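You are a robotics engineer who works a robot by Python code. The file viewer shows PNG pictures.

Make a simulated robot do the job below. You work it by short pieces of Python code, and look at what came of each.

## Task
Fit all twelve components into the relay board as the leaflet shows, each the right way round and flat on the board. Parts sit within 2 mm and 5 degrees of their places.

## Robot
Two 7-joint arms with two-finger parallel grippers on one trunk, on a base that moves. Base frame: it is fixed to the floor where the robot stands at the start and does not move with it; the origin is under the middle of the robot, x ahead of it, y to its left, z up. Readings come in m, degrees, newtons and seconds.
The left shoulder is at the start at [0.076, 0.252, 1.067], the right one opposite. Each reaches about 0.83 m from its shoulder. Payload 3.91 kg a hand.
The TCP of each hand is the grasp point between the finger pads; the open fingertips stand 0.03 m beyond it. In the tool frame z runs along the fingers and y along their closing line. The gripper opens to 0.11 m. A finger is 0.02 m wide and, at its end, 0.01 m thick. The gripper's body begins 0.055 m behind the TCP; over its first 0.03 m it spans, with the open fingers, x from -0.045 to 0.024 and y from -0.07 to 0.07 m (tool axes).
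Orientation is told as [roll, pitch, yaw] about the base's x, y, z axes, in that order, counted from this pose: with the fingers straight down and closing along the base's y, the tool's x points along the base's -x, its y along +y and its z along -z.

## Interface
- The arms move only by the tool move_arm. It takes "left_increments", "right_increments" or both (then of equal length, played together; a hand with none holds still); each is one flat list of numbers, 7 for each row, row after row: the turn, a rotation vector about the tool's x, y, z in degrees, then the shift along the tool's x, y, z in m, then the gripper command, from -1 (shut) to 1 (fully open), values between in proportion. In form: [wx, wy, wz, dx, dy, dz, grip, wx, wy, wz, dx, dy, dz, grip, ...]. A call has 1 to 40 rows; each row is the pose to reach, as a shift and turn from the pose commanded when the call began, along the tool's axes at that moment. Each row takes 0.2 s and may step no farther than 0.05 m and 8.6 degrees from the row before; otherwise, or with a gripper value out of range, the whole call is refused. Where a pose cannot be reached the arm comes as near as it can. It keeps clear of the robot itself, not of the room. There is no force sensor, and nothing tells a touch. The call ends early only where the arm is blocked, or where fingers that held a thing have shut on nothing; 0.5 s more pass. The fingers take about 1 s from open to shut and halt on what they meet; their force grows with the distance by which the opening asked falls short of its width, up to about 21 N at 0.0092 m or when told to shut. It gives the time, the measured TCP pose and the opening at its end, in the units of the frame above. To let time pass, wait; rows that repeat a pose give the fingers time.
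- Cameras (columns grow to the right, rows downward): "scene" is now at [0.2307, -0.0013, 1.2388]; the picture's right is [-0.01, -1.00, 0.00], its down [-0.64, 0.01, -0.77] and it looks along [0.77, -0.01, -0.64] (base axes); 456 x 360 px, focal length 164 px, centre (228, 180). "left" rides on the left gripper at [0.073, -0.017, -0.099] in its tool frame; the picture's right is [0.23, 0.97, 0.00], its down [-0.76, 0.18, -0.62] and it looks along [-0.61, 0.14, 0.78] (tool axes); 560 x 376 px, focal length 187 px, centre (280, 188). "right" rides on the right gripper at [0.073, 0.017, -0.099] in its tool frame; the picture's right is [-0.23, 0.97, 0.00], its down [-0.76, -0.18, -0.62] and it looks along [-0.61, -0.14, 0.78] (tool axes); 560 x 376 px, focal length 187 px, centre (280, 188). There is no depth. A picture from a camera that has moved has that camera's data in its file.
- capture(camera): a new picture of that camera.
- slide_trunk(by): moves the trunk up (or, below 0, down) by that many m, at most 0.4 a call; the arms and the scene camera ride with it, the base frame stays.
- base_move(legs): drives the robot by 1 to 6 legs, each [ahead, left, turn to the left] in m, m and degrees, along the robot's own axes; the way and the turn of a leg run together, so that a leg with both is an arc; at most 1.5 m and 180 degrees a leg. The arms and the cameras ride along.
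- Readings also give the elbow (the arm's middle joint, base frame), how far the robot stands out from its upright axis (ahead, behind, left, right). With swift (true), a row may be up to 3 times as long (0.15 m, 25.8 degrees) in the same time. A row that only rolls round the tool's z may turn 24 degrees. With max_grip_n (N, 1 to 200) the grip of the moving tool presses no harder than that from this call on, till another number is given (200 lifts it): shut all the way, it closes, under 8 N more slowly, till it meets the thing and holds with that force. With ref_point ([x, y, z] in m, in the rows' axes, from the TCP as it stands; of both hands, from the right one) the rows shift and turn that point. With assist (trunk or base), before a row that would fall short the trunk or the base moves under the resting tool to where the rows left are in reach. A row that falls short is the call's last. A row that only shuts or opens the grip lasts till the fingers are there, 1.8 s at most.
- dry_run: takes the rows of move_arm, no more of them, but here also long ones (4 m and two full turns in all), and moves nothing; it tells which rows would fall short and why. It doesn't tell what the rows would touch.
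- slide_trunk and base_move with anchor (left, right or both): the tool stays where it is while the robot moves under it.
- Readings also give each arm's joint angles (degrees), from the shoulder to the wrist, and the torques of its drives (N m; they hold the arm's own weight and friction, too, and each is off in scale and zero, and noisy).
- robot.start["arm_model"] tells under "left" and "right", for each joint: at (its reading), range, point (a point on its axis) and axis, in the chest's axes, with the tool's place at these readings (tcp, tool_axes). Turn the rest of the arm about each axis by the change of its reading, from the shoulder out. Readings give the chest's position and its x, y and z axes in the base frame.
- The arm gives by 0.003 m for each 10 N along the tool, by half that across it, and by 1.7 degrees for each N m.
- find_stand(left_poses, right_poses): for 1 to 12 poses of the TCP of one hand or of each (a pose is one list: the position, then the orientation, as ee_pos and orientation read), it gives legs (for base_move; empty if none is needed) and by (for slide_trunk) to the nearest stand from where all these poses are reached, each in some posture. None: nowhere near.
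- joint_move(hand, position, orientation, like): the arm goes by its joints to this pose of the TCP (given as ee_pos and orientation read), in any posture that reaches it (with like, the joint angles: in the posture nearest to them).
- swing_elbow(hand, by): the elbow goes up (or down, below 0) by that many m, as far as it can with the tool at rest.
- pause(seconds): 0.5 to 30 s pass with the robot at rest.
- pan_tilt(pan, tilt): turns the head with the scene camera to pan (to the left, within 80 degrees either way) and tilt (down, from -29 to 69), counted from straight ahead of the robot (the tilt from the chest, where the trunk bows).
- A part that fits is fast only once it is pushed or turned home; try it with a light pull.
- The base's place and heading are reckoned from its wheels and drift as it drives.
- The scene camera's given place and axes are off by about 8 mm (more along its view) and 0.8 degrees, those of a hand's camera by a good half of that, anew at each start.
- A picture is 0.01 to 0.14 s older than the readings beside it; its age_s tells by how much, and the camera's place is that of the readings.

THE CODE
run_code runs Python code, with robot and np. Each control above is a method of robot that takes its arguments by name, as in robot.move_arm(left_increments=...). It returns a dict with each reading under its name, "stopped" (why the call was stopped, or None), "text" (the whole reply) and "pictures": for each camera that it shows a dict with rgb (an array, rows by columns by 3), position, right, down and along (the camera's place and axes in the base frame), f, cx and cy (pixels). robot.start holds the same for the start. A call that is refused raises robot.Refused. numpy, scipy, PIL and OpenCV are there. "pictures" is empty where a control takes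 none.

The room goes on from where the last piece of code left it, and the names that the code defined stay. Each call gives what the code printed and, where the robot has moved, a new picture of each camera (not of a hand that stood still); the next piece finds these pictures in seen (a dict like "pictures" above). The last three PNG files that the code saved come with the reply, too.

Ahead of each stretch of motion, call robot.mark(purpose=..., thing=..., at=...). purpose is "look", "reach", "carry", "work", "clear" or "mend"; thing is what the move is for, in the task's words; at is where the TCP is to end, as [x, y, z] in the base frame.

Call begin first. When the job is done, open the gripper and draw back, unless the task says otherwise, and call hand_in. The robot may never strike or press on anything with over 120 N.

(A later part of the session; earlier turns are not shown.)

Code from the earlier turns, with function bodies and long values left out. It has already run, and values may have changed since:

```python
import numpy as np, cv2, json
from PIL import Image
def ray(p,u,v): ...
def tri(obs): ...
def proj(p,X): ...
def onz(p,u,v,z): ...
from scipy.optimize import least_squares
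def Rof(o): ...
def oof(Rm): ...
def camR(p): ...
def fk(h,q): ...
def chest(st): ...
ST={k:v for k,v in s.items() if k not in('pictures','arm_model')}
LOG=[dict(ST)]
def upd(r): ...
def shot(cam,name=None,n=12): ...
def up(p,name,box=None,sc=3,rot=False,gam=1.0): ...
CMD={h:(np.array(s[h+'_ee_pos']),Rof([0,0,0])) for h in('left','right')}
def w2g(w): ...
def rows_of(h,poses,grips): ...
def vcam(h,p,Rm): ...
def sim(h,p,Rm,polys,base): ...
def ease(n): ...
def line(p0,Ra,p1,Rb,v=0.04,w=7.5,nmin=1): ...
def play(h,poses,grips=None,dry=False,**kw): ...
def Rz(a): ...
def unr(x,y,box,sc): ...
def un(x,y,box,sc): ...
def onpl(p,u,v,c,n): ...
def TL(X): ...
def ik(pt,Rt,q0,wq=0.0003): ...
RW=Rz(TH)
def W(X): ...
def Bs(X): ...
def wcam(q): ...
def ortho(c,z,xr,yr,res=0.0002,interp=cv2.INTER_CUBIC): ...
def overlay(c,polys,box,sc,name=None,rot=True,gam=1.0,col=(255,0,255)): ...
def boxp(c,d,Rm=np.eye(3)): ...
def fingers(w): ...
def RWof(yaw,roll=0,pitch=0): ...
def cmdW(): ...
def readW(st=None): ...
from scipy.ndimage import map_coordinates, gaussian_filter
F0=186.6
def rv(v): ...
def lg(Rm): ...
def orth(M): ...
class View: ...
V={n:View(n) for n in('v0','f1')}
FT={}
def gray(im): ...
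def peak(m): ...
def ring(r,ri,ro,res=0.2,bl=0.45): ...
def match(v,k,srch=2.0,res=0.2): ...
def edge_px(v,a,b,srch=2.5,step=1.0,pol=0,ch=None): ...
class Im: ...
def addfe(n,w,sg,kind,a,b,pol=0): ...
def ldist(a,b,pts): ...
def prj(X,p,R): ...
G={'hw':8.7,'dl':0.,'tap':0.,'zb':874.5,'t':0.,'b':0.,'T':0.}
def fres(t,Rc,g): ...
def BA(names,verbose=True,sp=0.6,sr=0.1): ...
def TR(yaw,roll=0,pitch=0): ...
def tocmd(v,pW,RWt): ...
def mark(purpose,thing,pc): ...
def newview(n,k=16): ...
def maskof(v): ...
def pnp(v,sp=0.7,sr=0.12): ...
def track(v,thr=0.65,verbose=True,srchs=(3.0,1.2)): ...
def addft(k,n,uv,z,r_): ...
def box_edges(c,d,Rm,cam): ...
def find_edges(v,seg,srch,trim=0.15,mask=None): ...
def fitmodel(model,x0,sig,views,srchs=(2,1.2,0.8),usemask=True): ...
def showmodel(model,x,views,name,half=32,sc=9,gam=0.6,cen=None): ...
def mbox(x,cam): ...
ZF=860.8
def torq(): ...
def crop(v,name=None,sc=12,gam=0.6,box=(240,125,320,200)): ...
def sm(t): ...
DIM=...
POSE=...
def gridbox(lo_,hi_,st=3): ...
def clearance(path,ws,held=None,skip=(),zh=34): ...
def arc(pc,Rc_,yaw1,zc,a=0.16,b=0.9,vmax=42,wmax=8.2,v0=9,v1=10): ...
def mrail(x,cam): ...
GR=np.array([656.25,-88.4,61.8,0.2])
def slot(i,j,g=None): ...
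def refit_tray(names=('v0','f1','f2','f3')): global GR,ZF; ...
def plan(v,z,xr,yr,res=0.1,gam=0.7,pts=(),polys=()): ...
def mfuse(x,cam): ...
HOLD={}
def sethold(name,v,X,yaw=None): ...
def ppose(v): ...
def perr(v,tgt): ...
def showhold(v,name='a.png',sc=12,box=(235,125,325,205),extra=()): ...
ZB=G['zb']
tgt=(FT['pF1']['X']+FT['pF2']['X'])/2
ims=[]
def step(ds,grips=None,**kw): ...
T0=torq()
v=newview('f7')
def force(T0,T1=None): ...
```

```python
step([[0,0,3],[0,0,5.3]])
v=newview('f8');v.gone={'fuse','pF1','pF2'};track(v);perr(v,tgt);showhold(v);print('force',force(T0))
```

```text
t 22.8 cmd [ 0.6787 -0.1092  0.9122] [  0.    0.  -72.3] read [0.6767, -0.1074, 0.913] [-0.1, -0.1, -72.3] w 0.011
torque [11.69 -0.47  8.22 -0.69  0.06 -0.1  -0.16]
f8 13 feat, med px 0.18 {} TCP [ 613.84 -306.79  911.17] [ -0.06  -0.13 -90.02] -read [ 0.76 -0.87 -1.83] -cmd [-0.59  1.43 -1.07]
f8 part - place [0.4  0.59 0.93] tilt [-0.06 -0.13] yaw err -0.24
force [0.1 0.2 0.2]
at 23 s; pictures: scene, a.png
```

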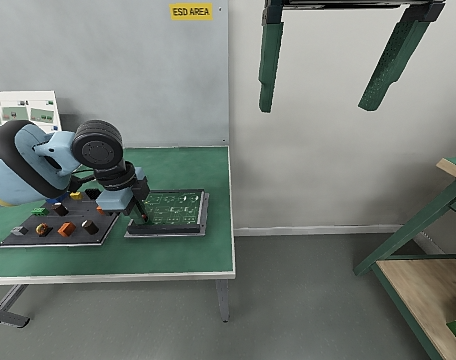

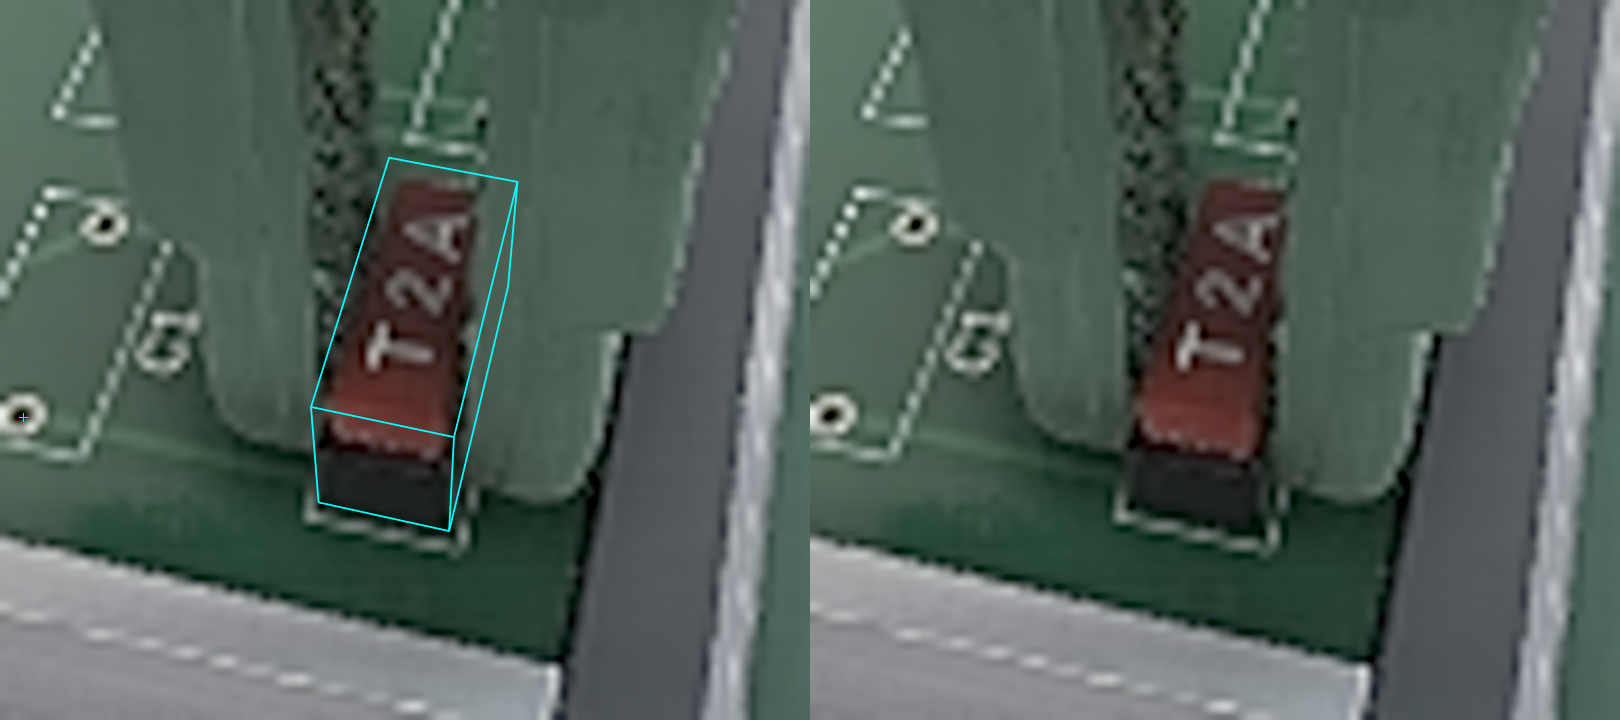

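```python
step([[0,0,1.5]])
v=newview('f9');v.gone={'fuse','pF1','pF2'};track(v);perr(v,tgt);showhold(v);print('force',force(T0))
```

```text
t 23.4 cmd [ 0.6787 -0.1092  0.9137] [  0.    0.  -72.3] read [0.6776, -0.1087, 0.9123] [-0.1, -0.1, -72.3] w 0.011
torque [12.27 -1.8   8.11 -0.87  0.07 -0.08 -0.1 ]
f9 13 feat, med px 0.13 {} TCP [ 613.61 -307.65  913.2 ] [  0.02  -0.09 -89.91] -read [ 0.06 -0.23  0.9 ] -cmd [-0.82  0.56 -0.54]
f9 part - place [ 0.22 -0.25  2.96] tilt [ 0.02 -0.09] yaw err -0.13
force [ 1.3 -2.2  0.2]
at 23 s; pictures: scene, a.png
```

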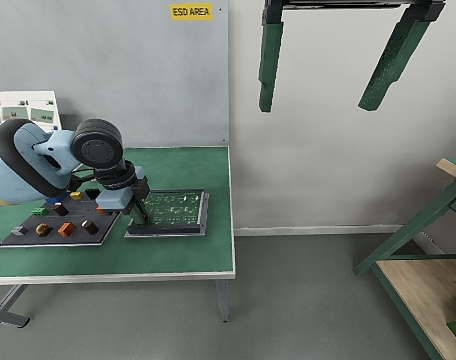

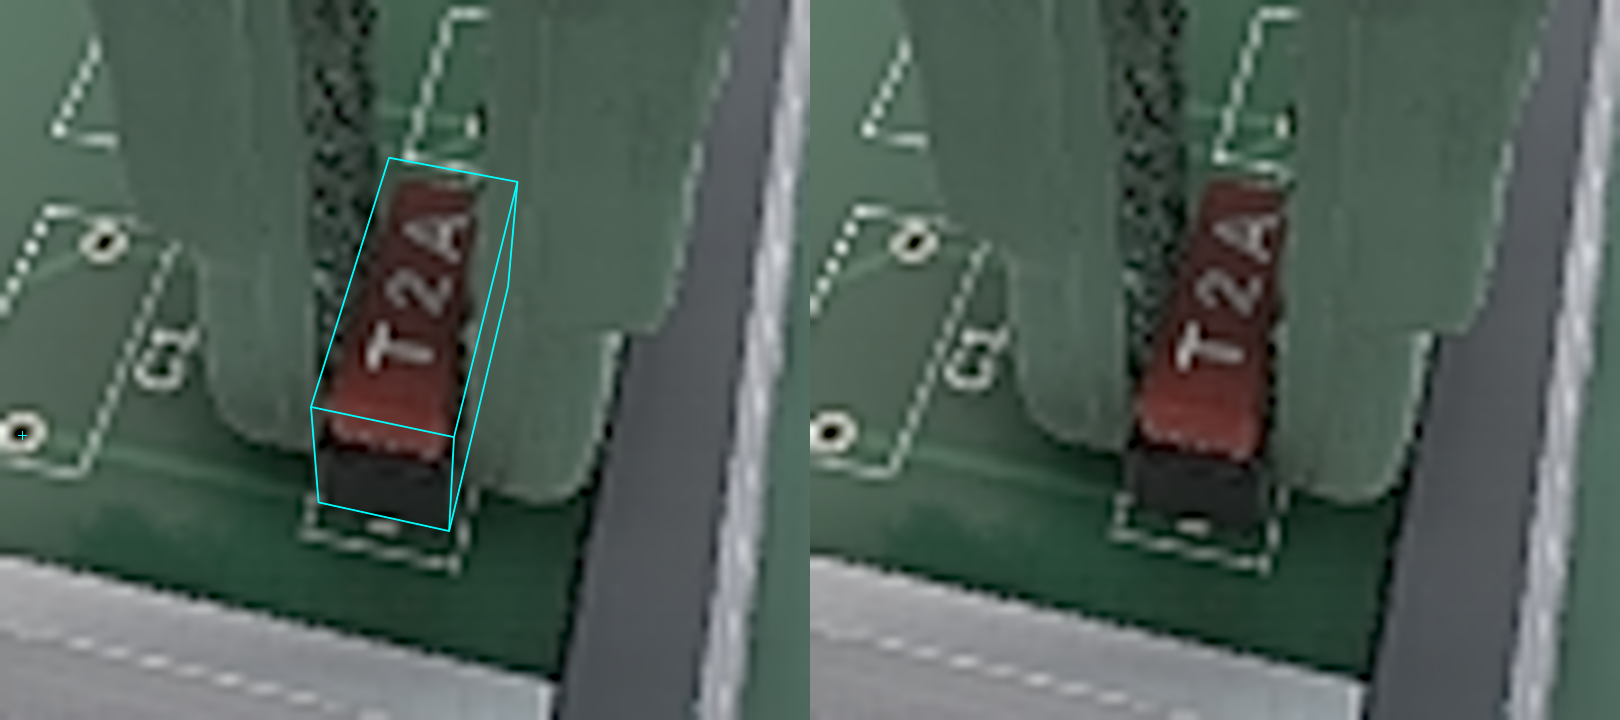

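```python
def scene_boxes():
    B_=[(np.array([780,100,ZF-9-10]),np.array([580,1280,20]),0),(np.array([658,-365,ZB-21-2]),np.array([148,206,4]),0),(np.array([657.5,-365,ZB-10]),np.array([121,160,20]),0),
        (np.array([657.5,-281.5,ZB-9]),np.array([143,7,22]),0),(np.array([657.5,-449,ZB-9]),np.array([143,7,22]),0),(np.array([723.6,-365,ZB-9]),np.array([11,175,22]),0),(np.array([591.5,-365,ZB-9]),np.array([11,175,22]),0),
        (np.array([GR[0],GR[1],ZF-4.5]),np.array([186,248,9]),0)]
    for k,(c,yw) in POSE.items():
        if k!=HOLD.get('name'): B_.append((c+[0,0,DIM[k][2]/2],np.array(DIM[k],float),yw))
    return B_
def cast(v):
    u,w_=np.meshgrid(np.arange(560)+.5,np.arange(376)+.5);D=np.stack([(u-280)/F0,(w_-188)/F0,np.ones_like(u)],-1)@v.R.T;best=np.full(u.shape,np.inf)
    for c,d,yw in scene_boxes():
        o=(v.p-c)@Rz(yw);dd=D@Rz(yw)+1e-12;t1=(-d/2-o)/dd;t2=(d/2-o)/dd;tn_=np.minimum(t1,t2).max(-1);tf=np.maximum(t1,t2).min(-1)
        best=np.where((tn_<tf)&(tn_>0),np.minimum(best,tn_),best)
    return v.p+D*np.where(np.isfinite(best),best,0)[...,None],np.isfinite(best)
def heldbox(m=1.5):
    d=np.array(DIM[HOLD['name']],float);return np.array([[x*(d[0]/2+m),y*(d[1]/2+m),z] for x in(-1,1) for y in(-1,1) for z in(2,-d[2]-1)])+HOLD['t']
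def bp(im):
    g=np.log(gray(im)+25);return gaussian_filter(g,0.9)-gaussian_filter(g,2.5)
def dense(va,vb,apply=True,show=True):
    X,ok=cast(va)
    if HOLD.get('name'): va.held=vb.held=[heldbox()]
    m=cv2.dilate(maskof(va)|maskof(vb),np.ones((11,11),np.uint8));A_=bp(va.img);B_=bp(vb.img)
    gm=np.hypot(*np.gradient(A_));ok=(cv2.dilate(ok.astype(np.uint8),np.ones((1,1),np.uint8))>0)&(m==0)&(gm>0.008);ok[:6]=0;ok[:,:6]=0;ok[:,-6:]=0;ok[-6:]=0
    X=X[ok];a=A_[ok];uv=vb.pr(X).astype(int);k=(uv.min(1)>5)&(uv[:,0]<554)&(uv[:,1]<370);X,a,uv=X[k],a[k],uv[k];k=m[uv[:,1],uv[:,0]]==0;X,a=X[k],a[k]
    from scipy.ndimage import spline_filter
    Bc=spline_filter(B_.astype(float))
    def f(x):
        uv=prj(X,vb.p+x[:3],rv(x[3:])@vb.R)-.5;return map_coordinates(Bc,[uv[:,1],uv[:,0]],prefilter=False)-a
    o=least_squares(f,np.zeros(6),loss='soft_l1',f_scale=0.015)
    p,R_=vb.p+o.x[:3],rv(o.x[3:])@vb.R
    if apply: vb.p,vb.R=p,R_
    if show: print('  dense',va.name,vb.name,len(a),'rms',o.fun.std().round(3),'TCP-cmd',(vb.tcp()[0]-vb.cp).round(2))
for n in('f7','f8','f9','f5'):
    dense(V['f6'],V[n]);perr(V[n],tgt)
perr(V['f6'],tgt)
for l in LOG[-6:]: print(l['time'],l['left_joint angles'],l['left_joint torques'],l['chest position'])
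```

```text
dense f6 f7 23060 rms 0.022 TCP-cmd [-0.7   0.58  3.89]
f7 part - place [ 0.45 -0.22  0.59] tilt [ 0.21 -0.07] yaw err -0.16
  dense f6 f8 23143 rms 0.026 TCP-cmd [-0.53  1.33 -1.28]
f8 part - place [0.51 0.49 0.72] tilt [ 0.03 -0.15] yaw err -0.17
  dense f6 f9 23523 rms 0.019 TCP-cmd [-0.78  0.79 -0.58]
f9 part - place [ 0.26 -0.05  2.92] tilt [ 0.03 -0.14] yaw err -0.18
  dense f6 f5 23538 rms 0.027 TCP-cmd [-0.78  1.18 -0.04]
f5 part - place [ 0.45 -0.01  7.26] tilt [ 0.01 -0.14] yaw err -0.2
f6 part - place [ 0.4  -0.16  3.48] tilt [ 0.03 -0.16] yaw err -0.18
19.5 [127.0, 48.8, -87.2, 110.2, 95.6, -95.0, -28.0] [11.67, -0.78, 8.13, -0.95, 0.0, 0.04, -0.08] [0.3369, -0.4509, 1.0794]
20.5 [125.6, 48.5, -87.7, 110.5, 94.2, -93.8, -27.6] [11.66, -1.26, 7.86, -0.53, -0.05, 0.04, -0.08] [0.337, -0.451, 1.0794]
21.5 [125.2, 48.6, -87.9, 110.6, 93.8, -93.5, -27.6] [11.74, -0.52, 7.99, -0.53, -0.02, 0.02, -0.12] [0.337, -0.451, 1.0794]
22.3 [124.8, 48.5, -88.0, 110.6, 93.2, -93.2, -27.5] [9.58, -2.09, 5.53, -0.57, 0.08, 0.07, -0.1] [0.3364, -0.4519, 1.0798]
22.8 [124.8, 48.7, -87.9, 110.6, 93.5, -93.3, -27.7] [11.69, -0.47, 8.22, -0.69, 0.06, -0.1, -0.16] [0.337, -0.4516, 1.0782]
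23.4 [125.0, 48.6, -87.7, 110.6, 93.6, -93.6, -27.5] [12.27, -1.8, 8.11, -0.87, 0.07, -0.08, -0.1] [0.3369, -0.4515, 1.0783]
at 23 s; pictures: none, as the robot has not moved
```

```python
mark('work','red fuse',CMD['left'][0]+Bs([-0.0003,0,-0.003]))
step([[0,0,4],[-0.3,0,8],[-0.3,0.1,5],[-0.3,0.1,2],[-0.3,0.1,-1],[-0.3,0.1,-4],[-0.3,0.1,-7],[-0.3,0.1,-10],[-0.3,0.1,-10.3]])
v=newview('f10');v.gone={'fuse','pF1','pF2'};track(v);perr(v,tgt);dense(V['f7'],v);perr(v,tgt);showhold(v);print('force',force(T0))
```

```text
t 25.3 cmd [ 0.6784 -0.1092  0.9034] [  0.    0.  -72.3] read [0.6766, -0.1086, 0.9113] [0.2, 0.0, -72.3] w 0.011
torque [ 6.81 -2.02  3.14 -0.47 -0.04  0.42 -0.15]
f10 13 feat, med px 0.08 {} TCP [ 613.48 -306.98  910.89] [  0.28   0.02 -89.92] -read [ 0.85  0.05 -0.41] -cmd [-0.65  1.13  7.45]
f10 part - place [0.24 0.49 0.65] tilt [0.28 0.02] yaw err -0.14
  dense f7 f10 23593 rms 0.023 TCP-cmd [-0.59  1.33  7.34]
f10 part - place [0.31 0.64 0.55] tilt [ 0.3  -0.06] yaw err -0.15
force [  1.9  -2.9 -14.2]
at 25 s; pictures: scene, a.png
```

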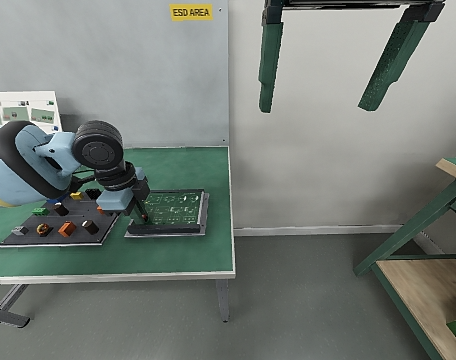

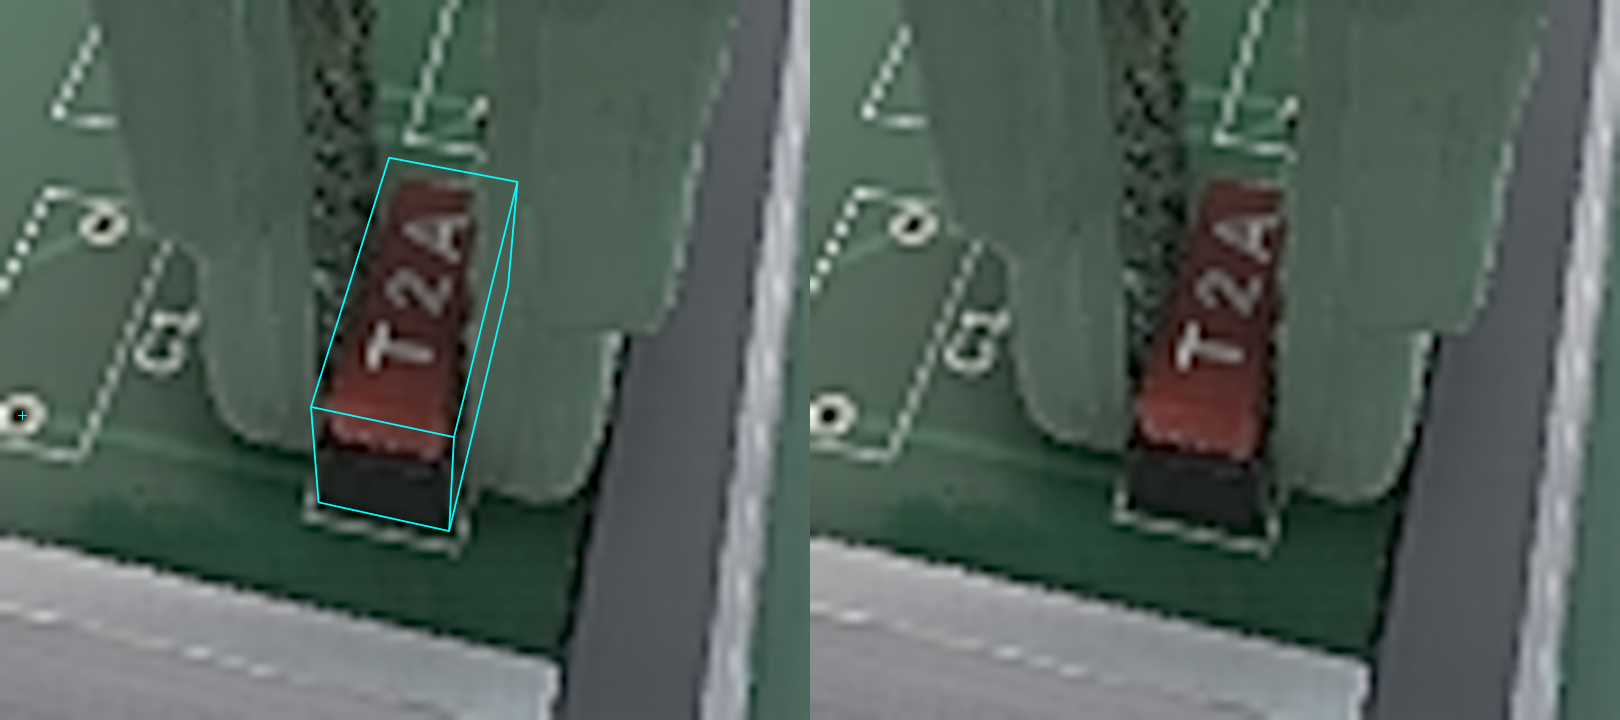

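```python
step([[0,0,4],[0,0,7.3],[0,0,8.4],[0,0,9.0]])
v=newview('f11');v.gone={'fuse','pF1','pF2'};track(v,verbose=False);dense(V['f10'],v);perr(v,tgt);showhold(v);print('force',force(T0))
```

```text
t 26.2 cmd [ 0.6784 -0.1092  0.9124] [  0.    0.  -72.3] read [0.6771, -0.1094, 0.9124] [-0.1, -0.1, -72.4] w 0.011
torque [12.24 -1.31  8.22 -0.8   0.04 -0.1  -0.1 ]
  dense f10 f11 23633 rms 0.02 TCP-cmd [-0.59  1.21 -0.79]
f11 part - place [0.14 0.45 1.41] tilt [ 0.01 -0.18] yaw err -0.17
force [ 0.9 -1.3  0.5]
at 26 s; pictures: scene, a.png
```

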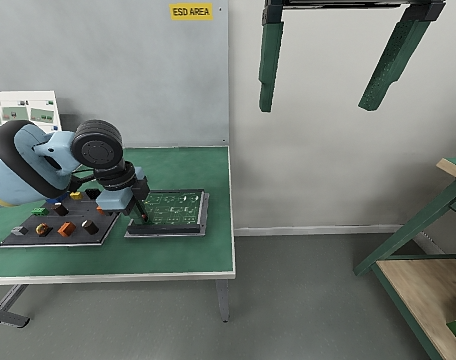

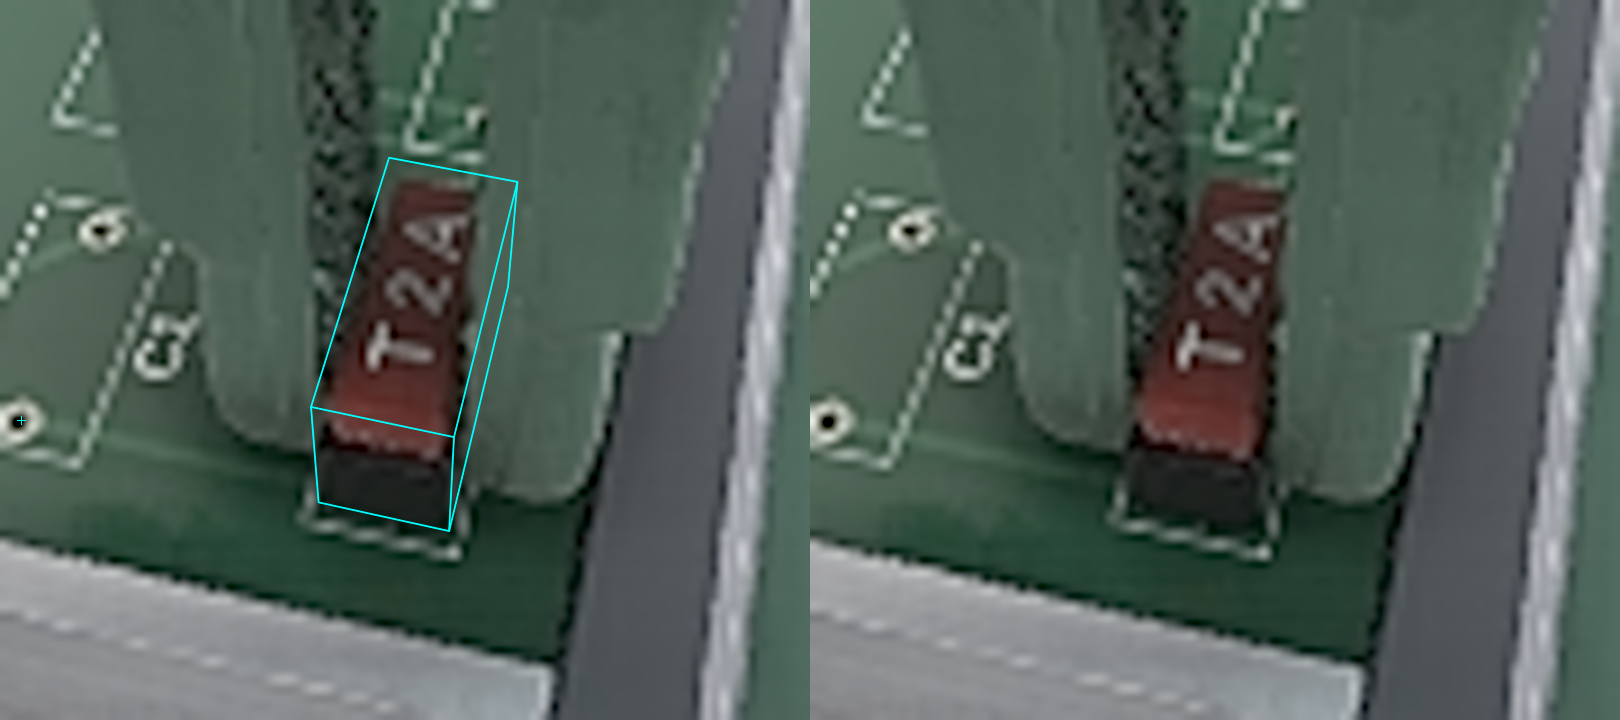

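```python
step([[0,-0.3,4],[0,-0.3,9],[0,-0.3,5],[0,-0.3,1.5],[0,-0.3,-2],[0,-0.3,-6],[0,-0.3,-10],[0,-0.3,-13],[0,-0.3,-15.7]])
v=newview('f12');v.gone={'fuse','pF1','pF2'};track(v,verbose=False);dense(V['f10'],v);perr(v,tgt);showhold(v);print('force',force(T0))
```

```text
t 28.3 cmd [ 0.6784 -0.1095  0.8967] [  0.    0.  -72.3] read [0.6778, -0.1083, 0.9096] [0.7, -0.2, -72.3] w 0.0115
torque [ 4.12 -1.28 -0.27  0.2   0.12  0.21 -0.12]
  dense f10 f12 23212 rms 0.023 TCP-cmd [-0.78  0.8  12.56]
f12 part - place [ 0.39 -0.38 -0.93] tilt [ 0.76 -0.36] yaw err -0.18
force [ -0.4  -0.9 -21.1]
at 28 s; pictures: scene, a.png
```

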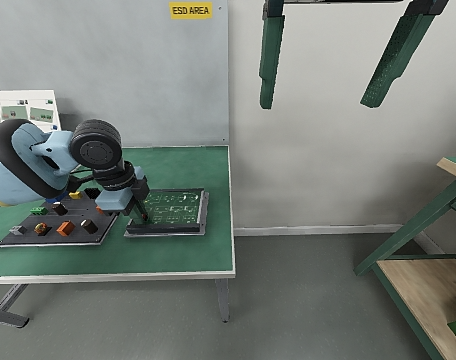

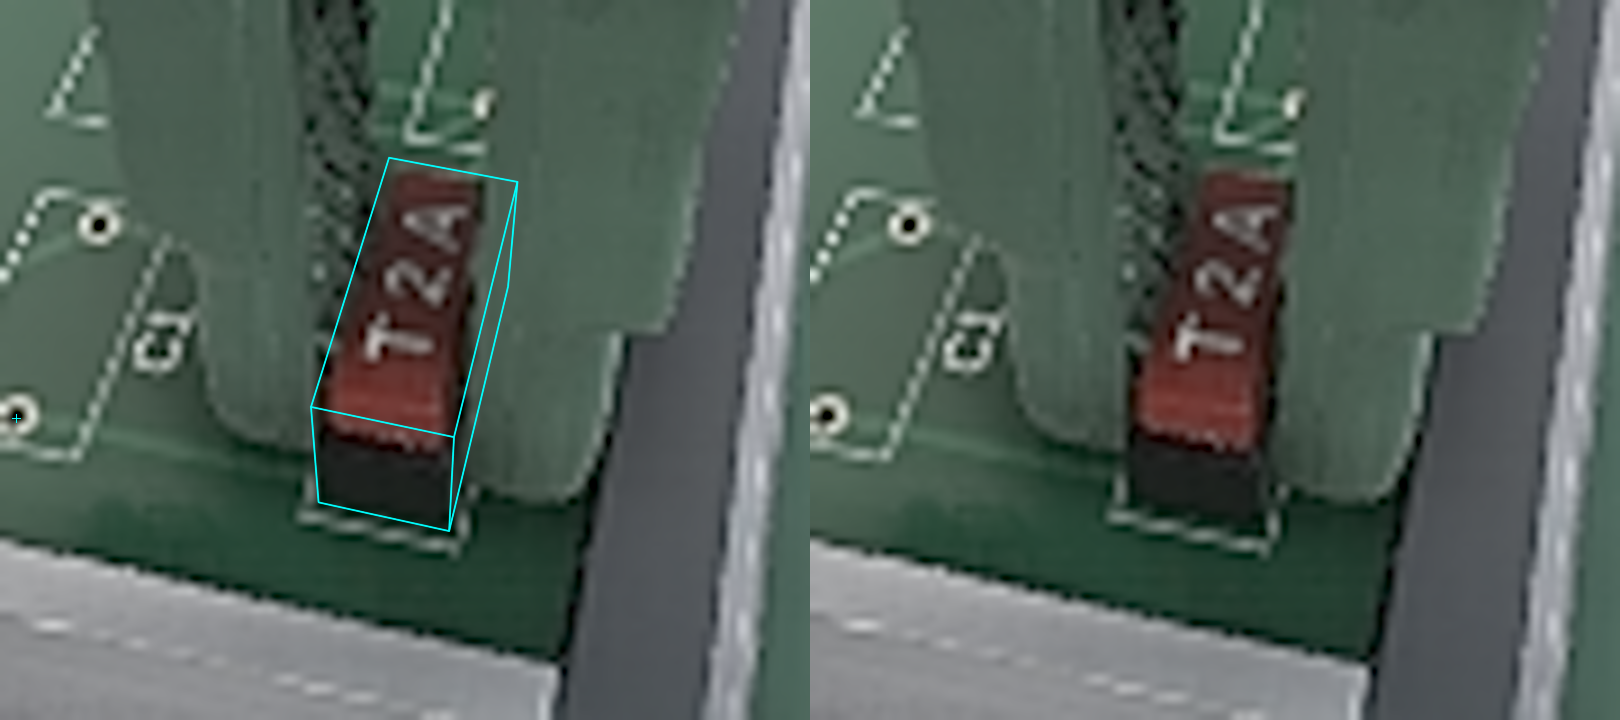

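```python
def topshift(va,vb,X,r=(3.0,8.0),res=0.1,srch=2.0):
    def pt(v,m):
        a,b=np.meshgrid(np.arange(-r[0]-m,r[0]+m+1e-6,res),np.arange(-r[1]-m,r[1]+m+1e-6,res),indexing='ij')
        return gray(v.samp(v.pr(np.stack([X[0]+a,X[1]+b,X[2]+0*a],-1))))
    m=cv2.matchTemplate(pt(vb,srch),pt(va,0),cv2.TM_CCOEFF_NORMED);i,j,sc=peak(m);c=(m.shape[0]-1)/2
    return np.round([(i-c)*res,(j-c)*res,sc],2)
for n in('f6','f8','f9','f10','f11','f12'): print(n,topshift(V['f7'],V[n],tgt+[0.4,0,17]),(ppose(V[n])[0]-ppose(V['f7'])[0]).round(2))
Image.fromarray(np.vstack([np.hstack([plan(V[n],ZB,(592,630),(-330,-285),0.06,gam=0.5) for n in ns]) for ns in(('f7','f10'),('f11','f12'))])).save('a.png')
```

```text
f6 [ 0.44 -1.81  0.98] [-0.05  0.06  2.89]
f8 [0.14 0.64 0.99] [0.06 0.7  0.13]
f9 [ 0.21 -1.35  0.99] [-0.2   0.17  2.33]
f10 [-0.17  0.88  1.  ] [-0.14  0.86 -0.05]
f11 [-0.12  0.14  0.98] [-0.31  0.67  0.82]
f12 [-0.15  0.02  0.92] [-0.06 -0.16 -1.53]
at 28 s; pictures: a.png
```

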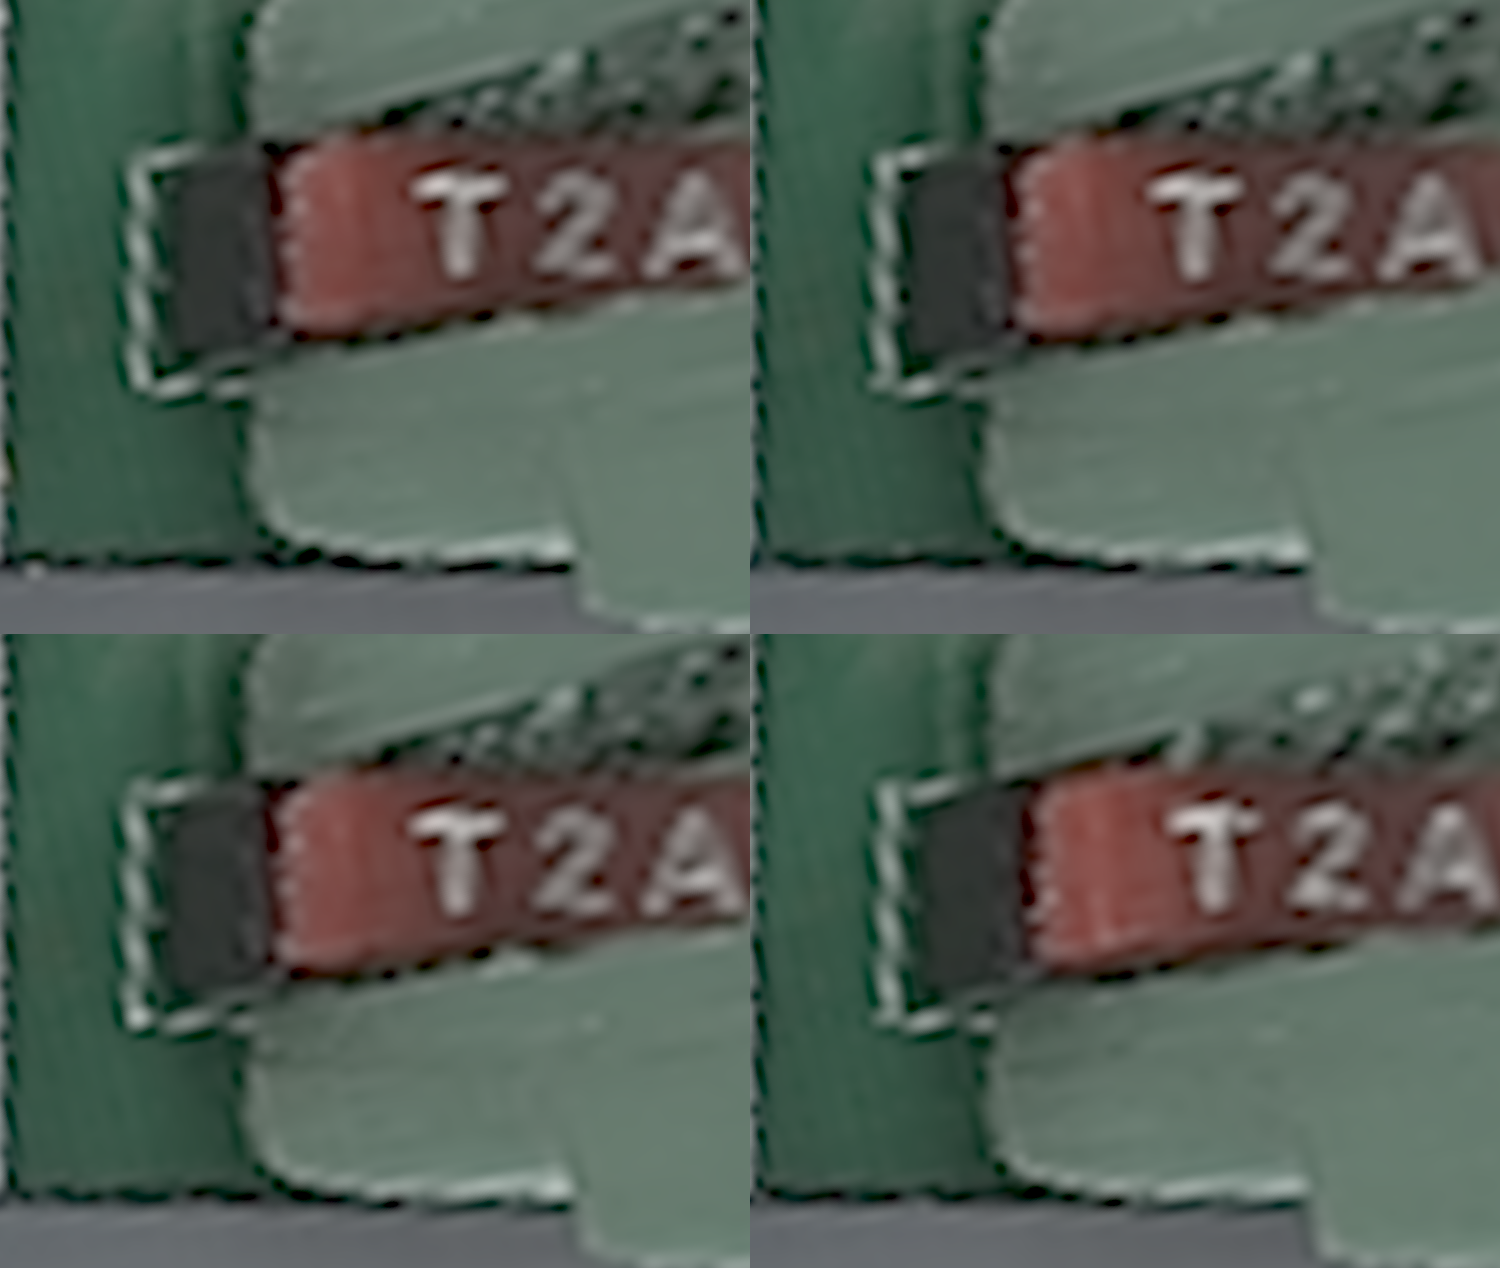

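```python
HOLD['t']=HOLD['t']+[0.1,0,-1.5]
step([[0,0,5],[0,0,10],[0,0,12.5],[0,0,13.5],[0,0,14.1]])
v=newview('f13');v.gone={'fuse','pF1','pF2'};track(v,verbose=False);dense(V['f12'],v);perr(V['f12'],tgt);perr(v,tgt);showhold(v);print('force',force(T0),topshift(V['f7'],v,tgt+[0.4,0,17]))
```

```text
t 29.6 cmd [ 0.6784 -0.1095  0.9108] [  0.    0.  -72.3] read [0.6755, -0.1091, 0.9116] [-0.1, 0.0, -72.2] w 0.011
torque [12.2  -1.88  8.16 -1.05  0.08 -0.14 -0.15]
  dense f12 f13 23582 rms 0.028 TCP-cmd [-1.25  1.11 -0.25]
f12 part - place [ 0.37 -0.27  0.57] tilt [ 0.76 -0.36] yaw err -0.18
f13 part - place [-0.54  0.1   1.86] tilt [-0.02 -0.27] yaw err -0.15
force [ 1.7 -2.3 -0. ] [-0.64 -0.56  0.93]
at 30 s; pictures: scene, a.png
```

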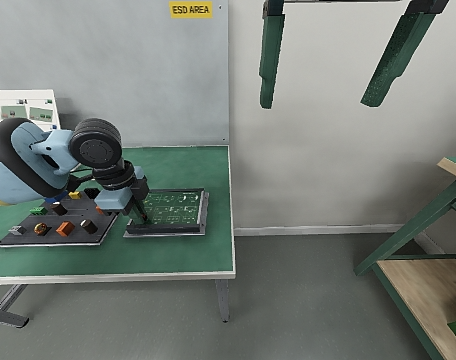

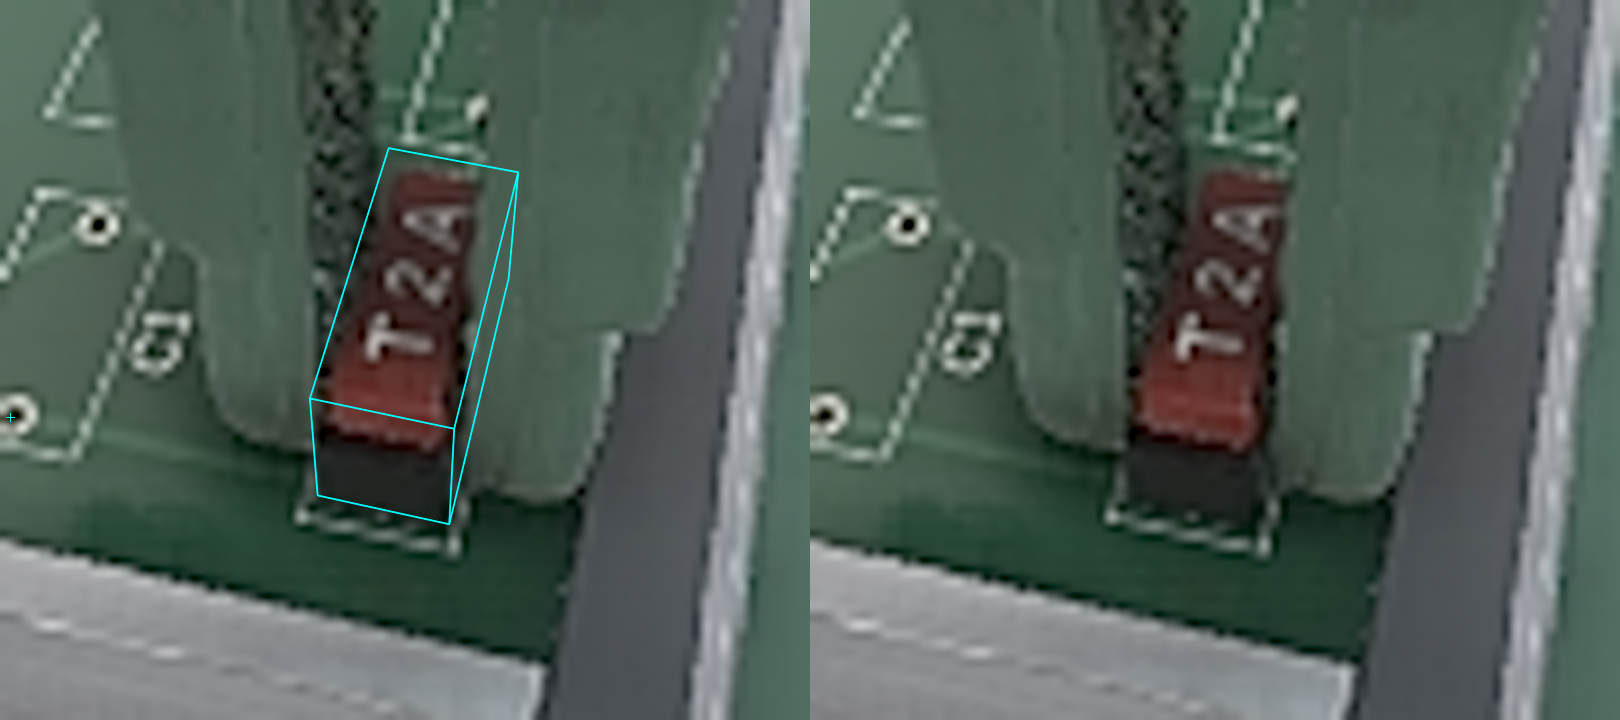

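```python
c_=np.array([0.3,-0.1,0])
step([c_+[0,0,z] for z in(4,8,4.5,1,-2,-5.5,-3.5,-1.8)])
mark('clear','red fuse',CMD['left'][0]+[0,0,0.03])
step([[0,0,0]],w2g(0.0155))
v=newview('f14');v.gone={'fuse','pF1','pF2'};track(v,verbose=False);dense(V['f13'],v);perr(v,tgt);showhold(v);print(topshift(V['f7'],v,tgt+[0.4,0,17]))
```

```text
t 31.4 cmd [ 0.6788 -0.1095  0.909 ] [  0.    0.  -72.3] read [0.6785, -0.1092, 0.9139] [0.1, -0.2, -72.3] w 0.011
torque [ 9.35 -2.32  5.13 -0.73  0.04  0.07 -0.09]
t 32.2 cmd [ 0.6788 -0.1095  0.909 ] [  0.    0.  -72.3] read [0.6777, -0.1084, 0.9124] [-0.3, 0.0, -72.3] w 0.0156
torque [10.88 -1.63  6.76 -1.55 -0.28  0.33 -0.19]
  dense f13 f14 23140 rms 0.019 TCP-cmd [-1.52  0.99  2.17]
f14 part - place [-0.65 -0.08  2.47] tilt [-0.28 -0.2 ] yaw err -0.16
[-1.1 -2.   0. ]
at 32 s; pictures: scene, left, a.png
```

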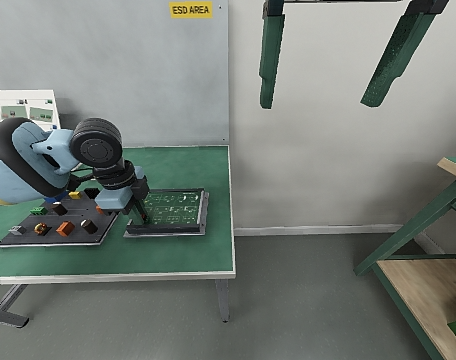

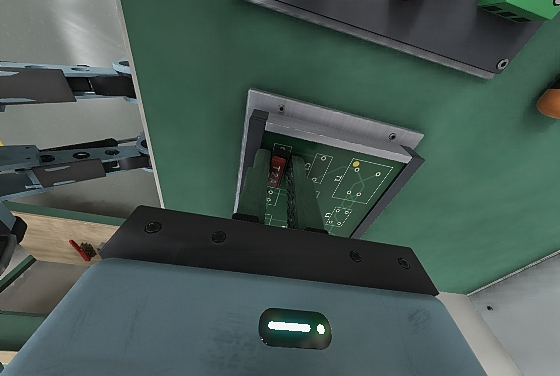

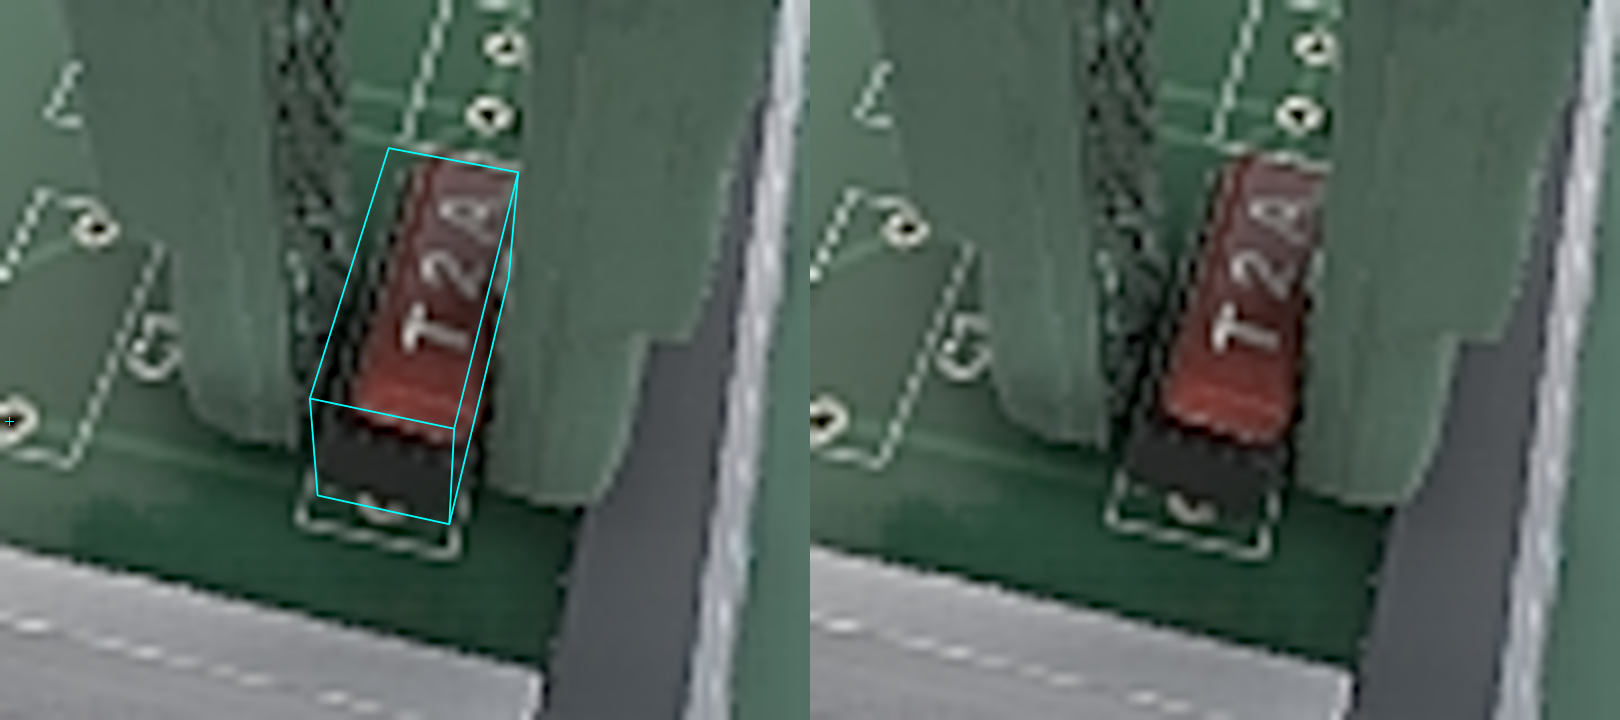

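```python
mark('mend','red fuse',CMD['left'][0]+[0,0,0.0025])
step([[0,0,2.5],[0,0,2.5]],[w2g(0.0155),-1.0])
v=newview('f15');v.gone={'fuse','pF1','pF2'};track(v,verbose=False);dense(V['f13'],v);perr(v,tgt);showhold(v);print('force',force(T0))
Image.fromarray(np.hstack([crop(V[n],sc=14,box=(260,135,302,192)) for n in('f6','f13','f15')])).save('b.png')
```

```text
t 32.9 cmd [ 0.6788 -0.1095  0.9115] [  0.    0.  -72.3] read [0.6781, -0.1079, 0.9115] [-0.4, 0.0, -72.3] w 0.0111
torque [12.15 -0.55  8.08 -0.54 -0.03  0.03 -0.09]
  dense f13 f15 23369 rms 0.024 TCP-cmd [-0.54  2.05 -0.49]
f15 part - place [0.3  0.99 2.31] tilt [-0.33 -0.17] yaw err -0.15
force [0.  0.  0.7]
at 33 s; pictures: scene, left, a.png, b.png
```

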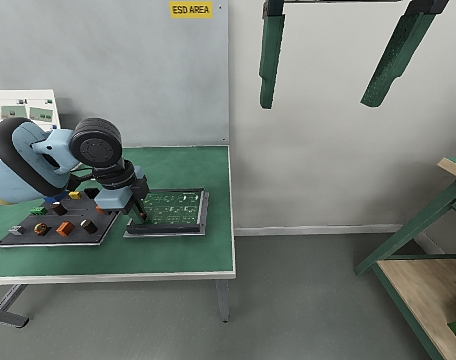

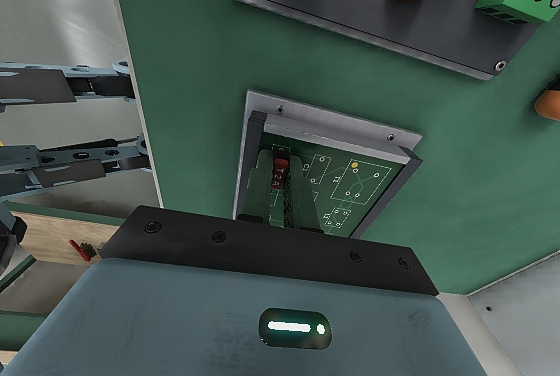

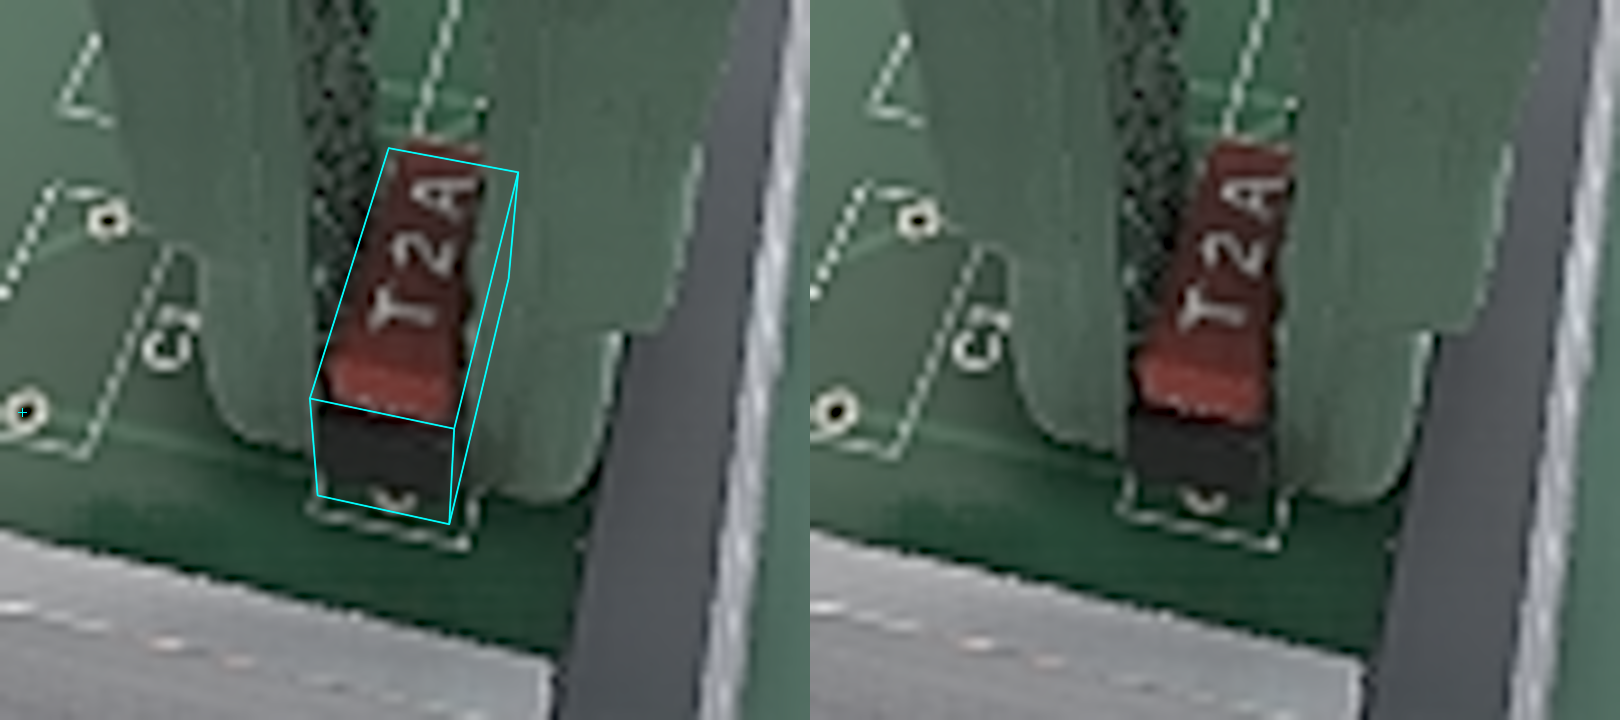

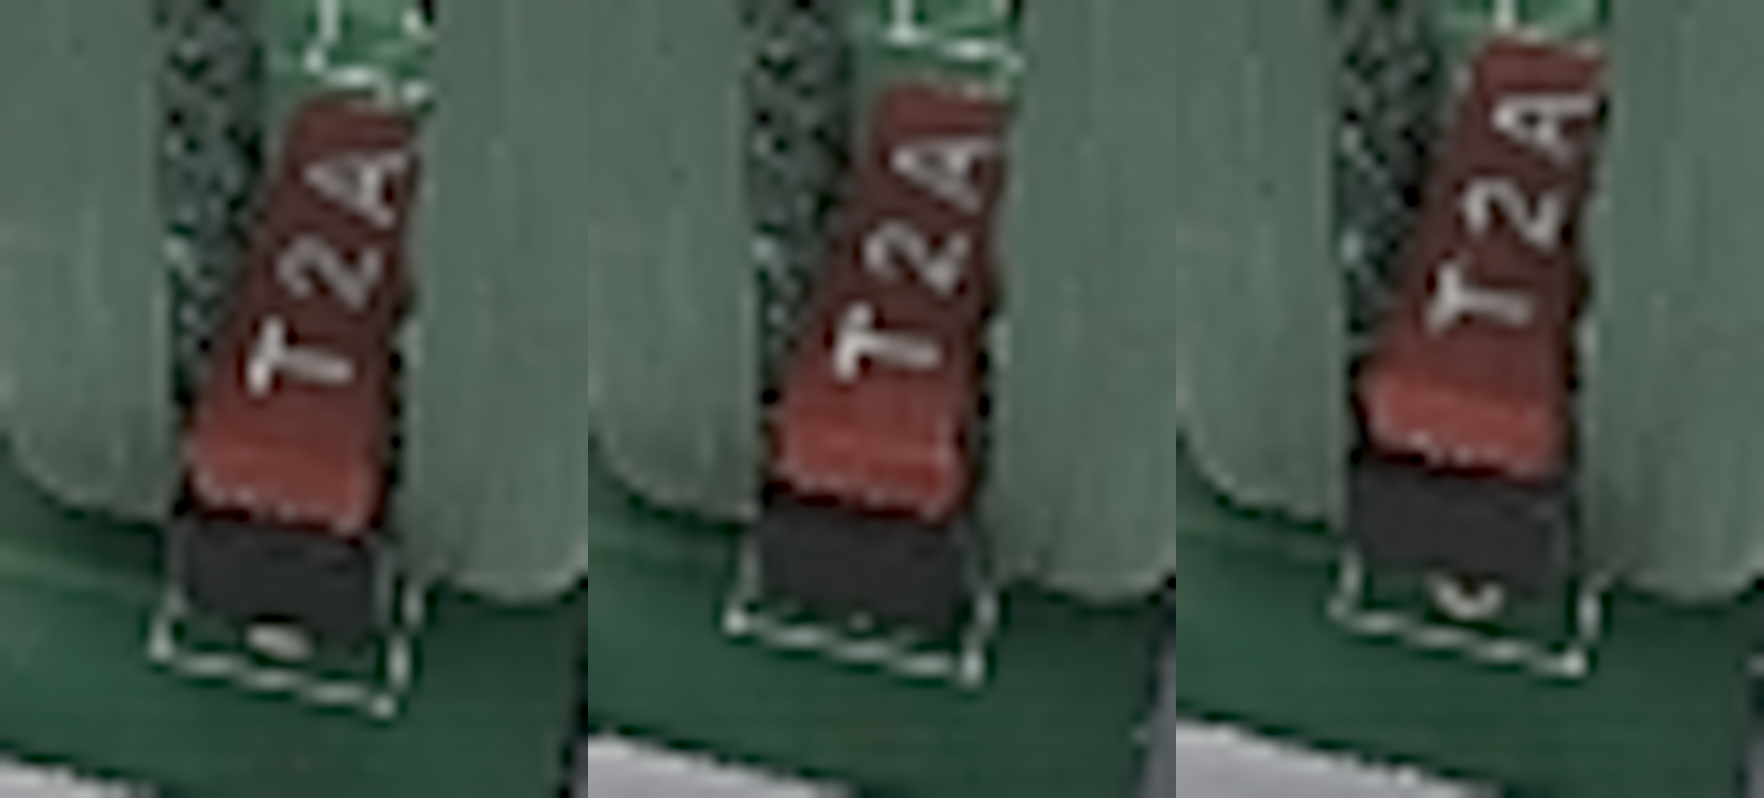

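```python
HOLD['t']=HOLD['t']+[-1.05,0,-2.4]
step([[0,0,-1.5],[0,0,-3.2]])
v=newview('f16');v.gone={'fuse','pF1','pF2'};track(v,verbose=False);dense(V['f15'],v);perr(v,tgt);showhold(v);print('force',force(T0),topshift(V['f7'],v,tgt+[0.4,0,17]))
```

```text
t 33.5 cmd [ 0.6788 -0.1095  0.9083] [  0.    0.  -72.3] read [0.6773, -0.1096, 0.9115] [-0.2, 0.0, -72.3] w 0.0111
torque [10.1  -1.03  6.59 -0.64 -0.07  0.16 -0.18]
  dense f15 f16 23357 rms 0.019 TCP-cmd [-0.51  1.96  1.94]
f16 part - place [ 0.43 -0.19  3.95] tilt [-0.16 -0.25] yaw err -0.13
force [ 1.1 -1.  -4.6] [ 0.6 -2.   0. ]
at 34 s; pictures: scene, a.png
```

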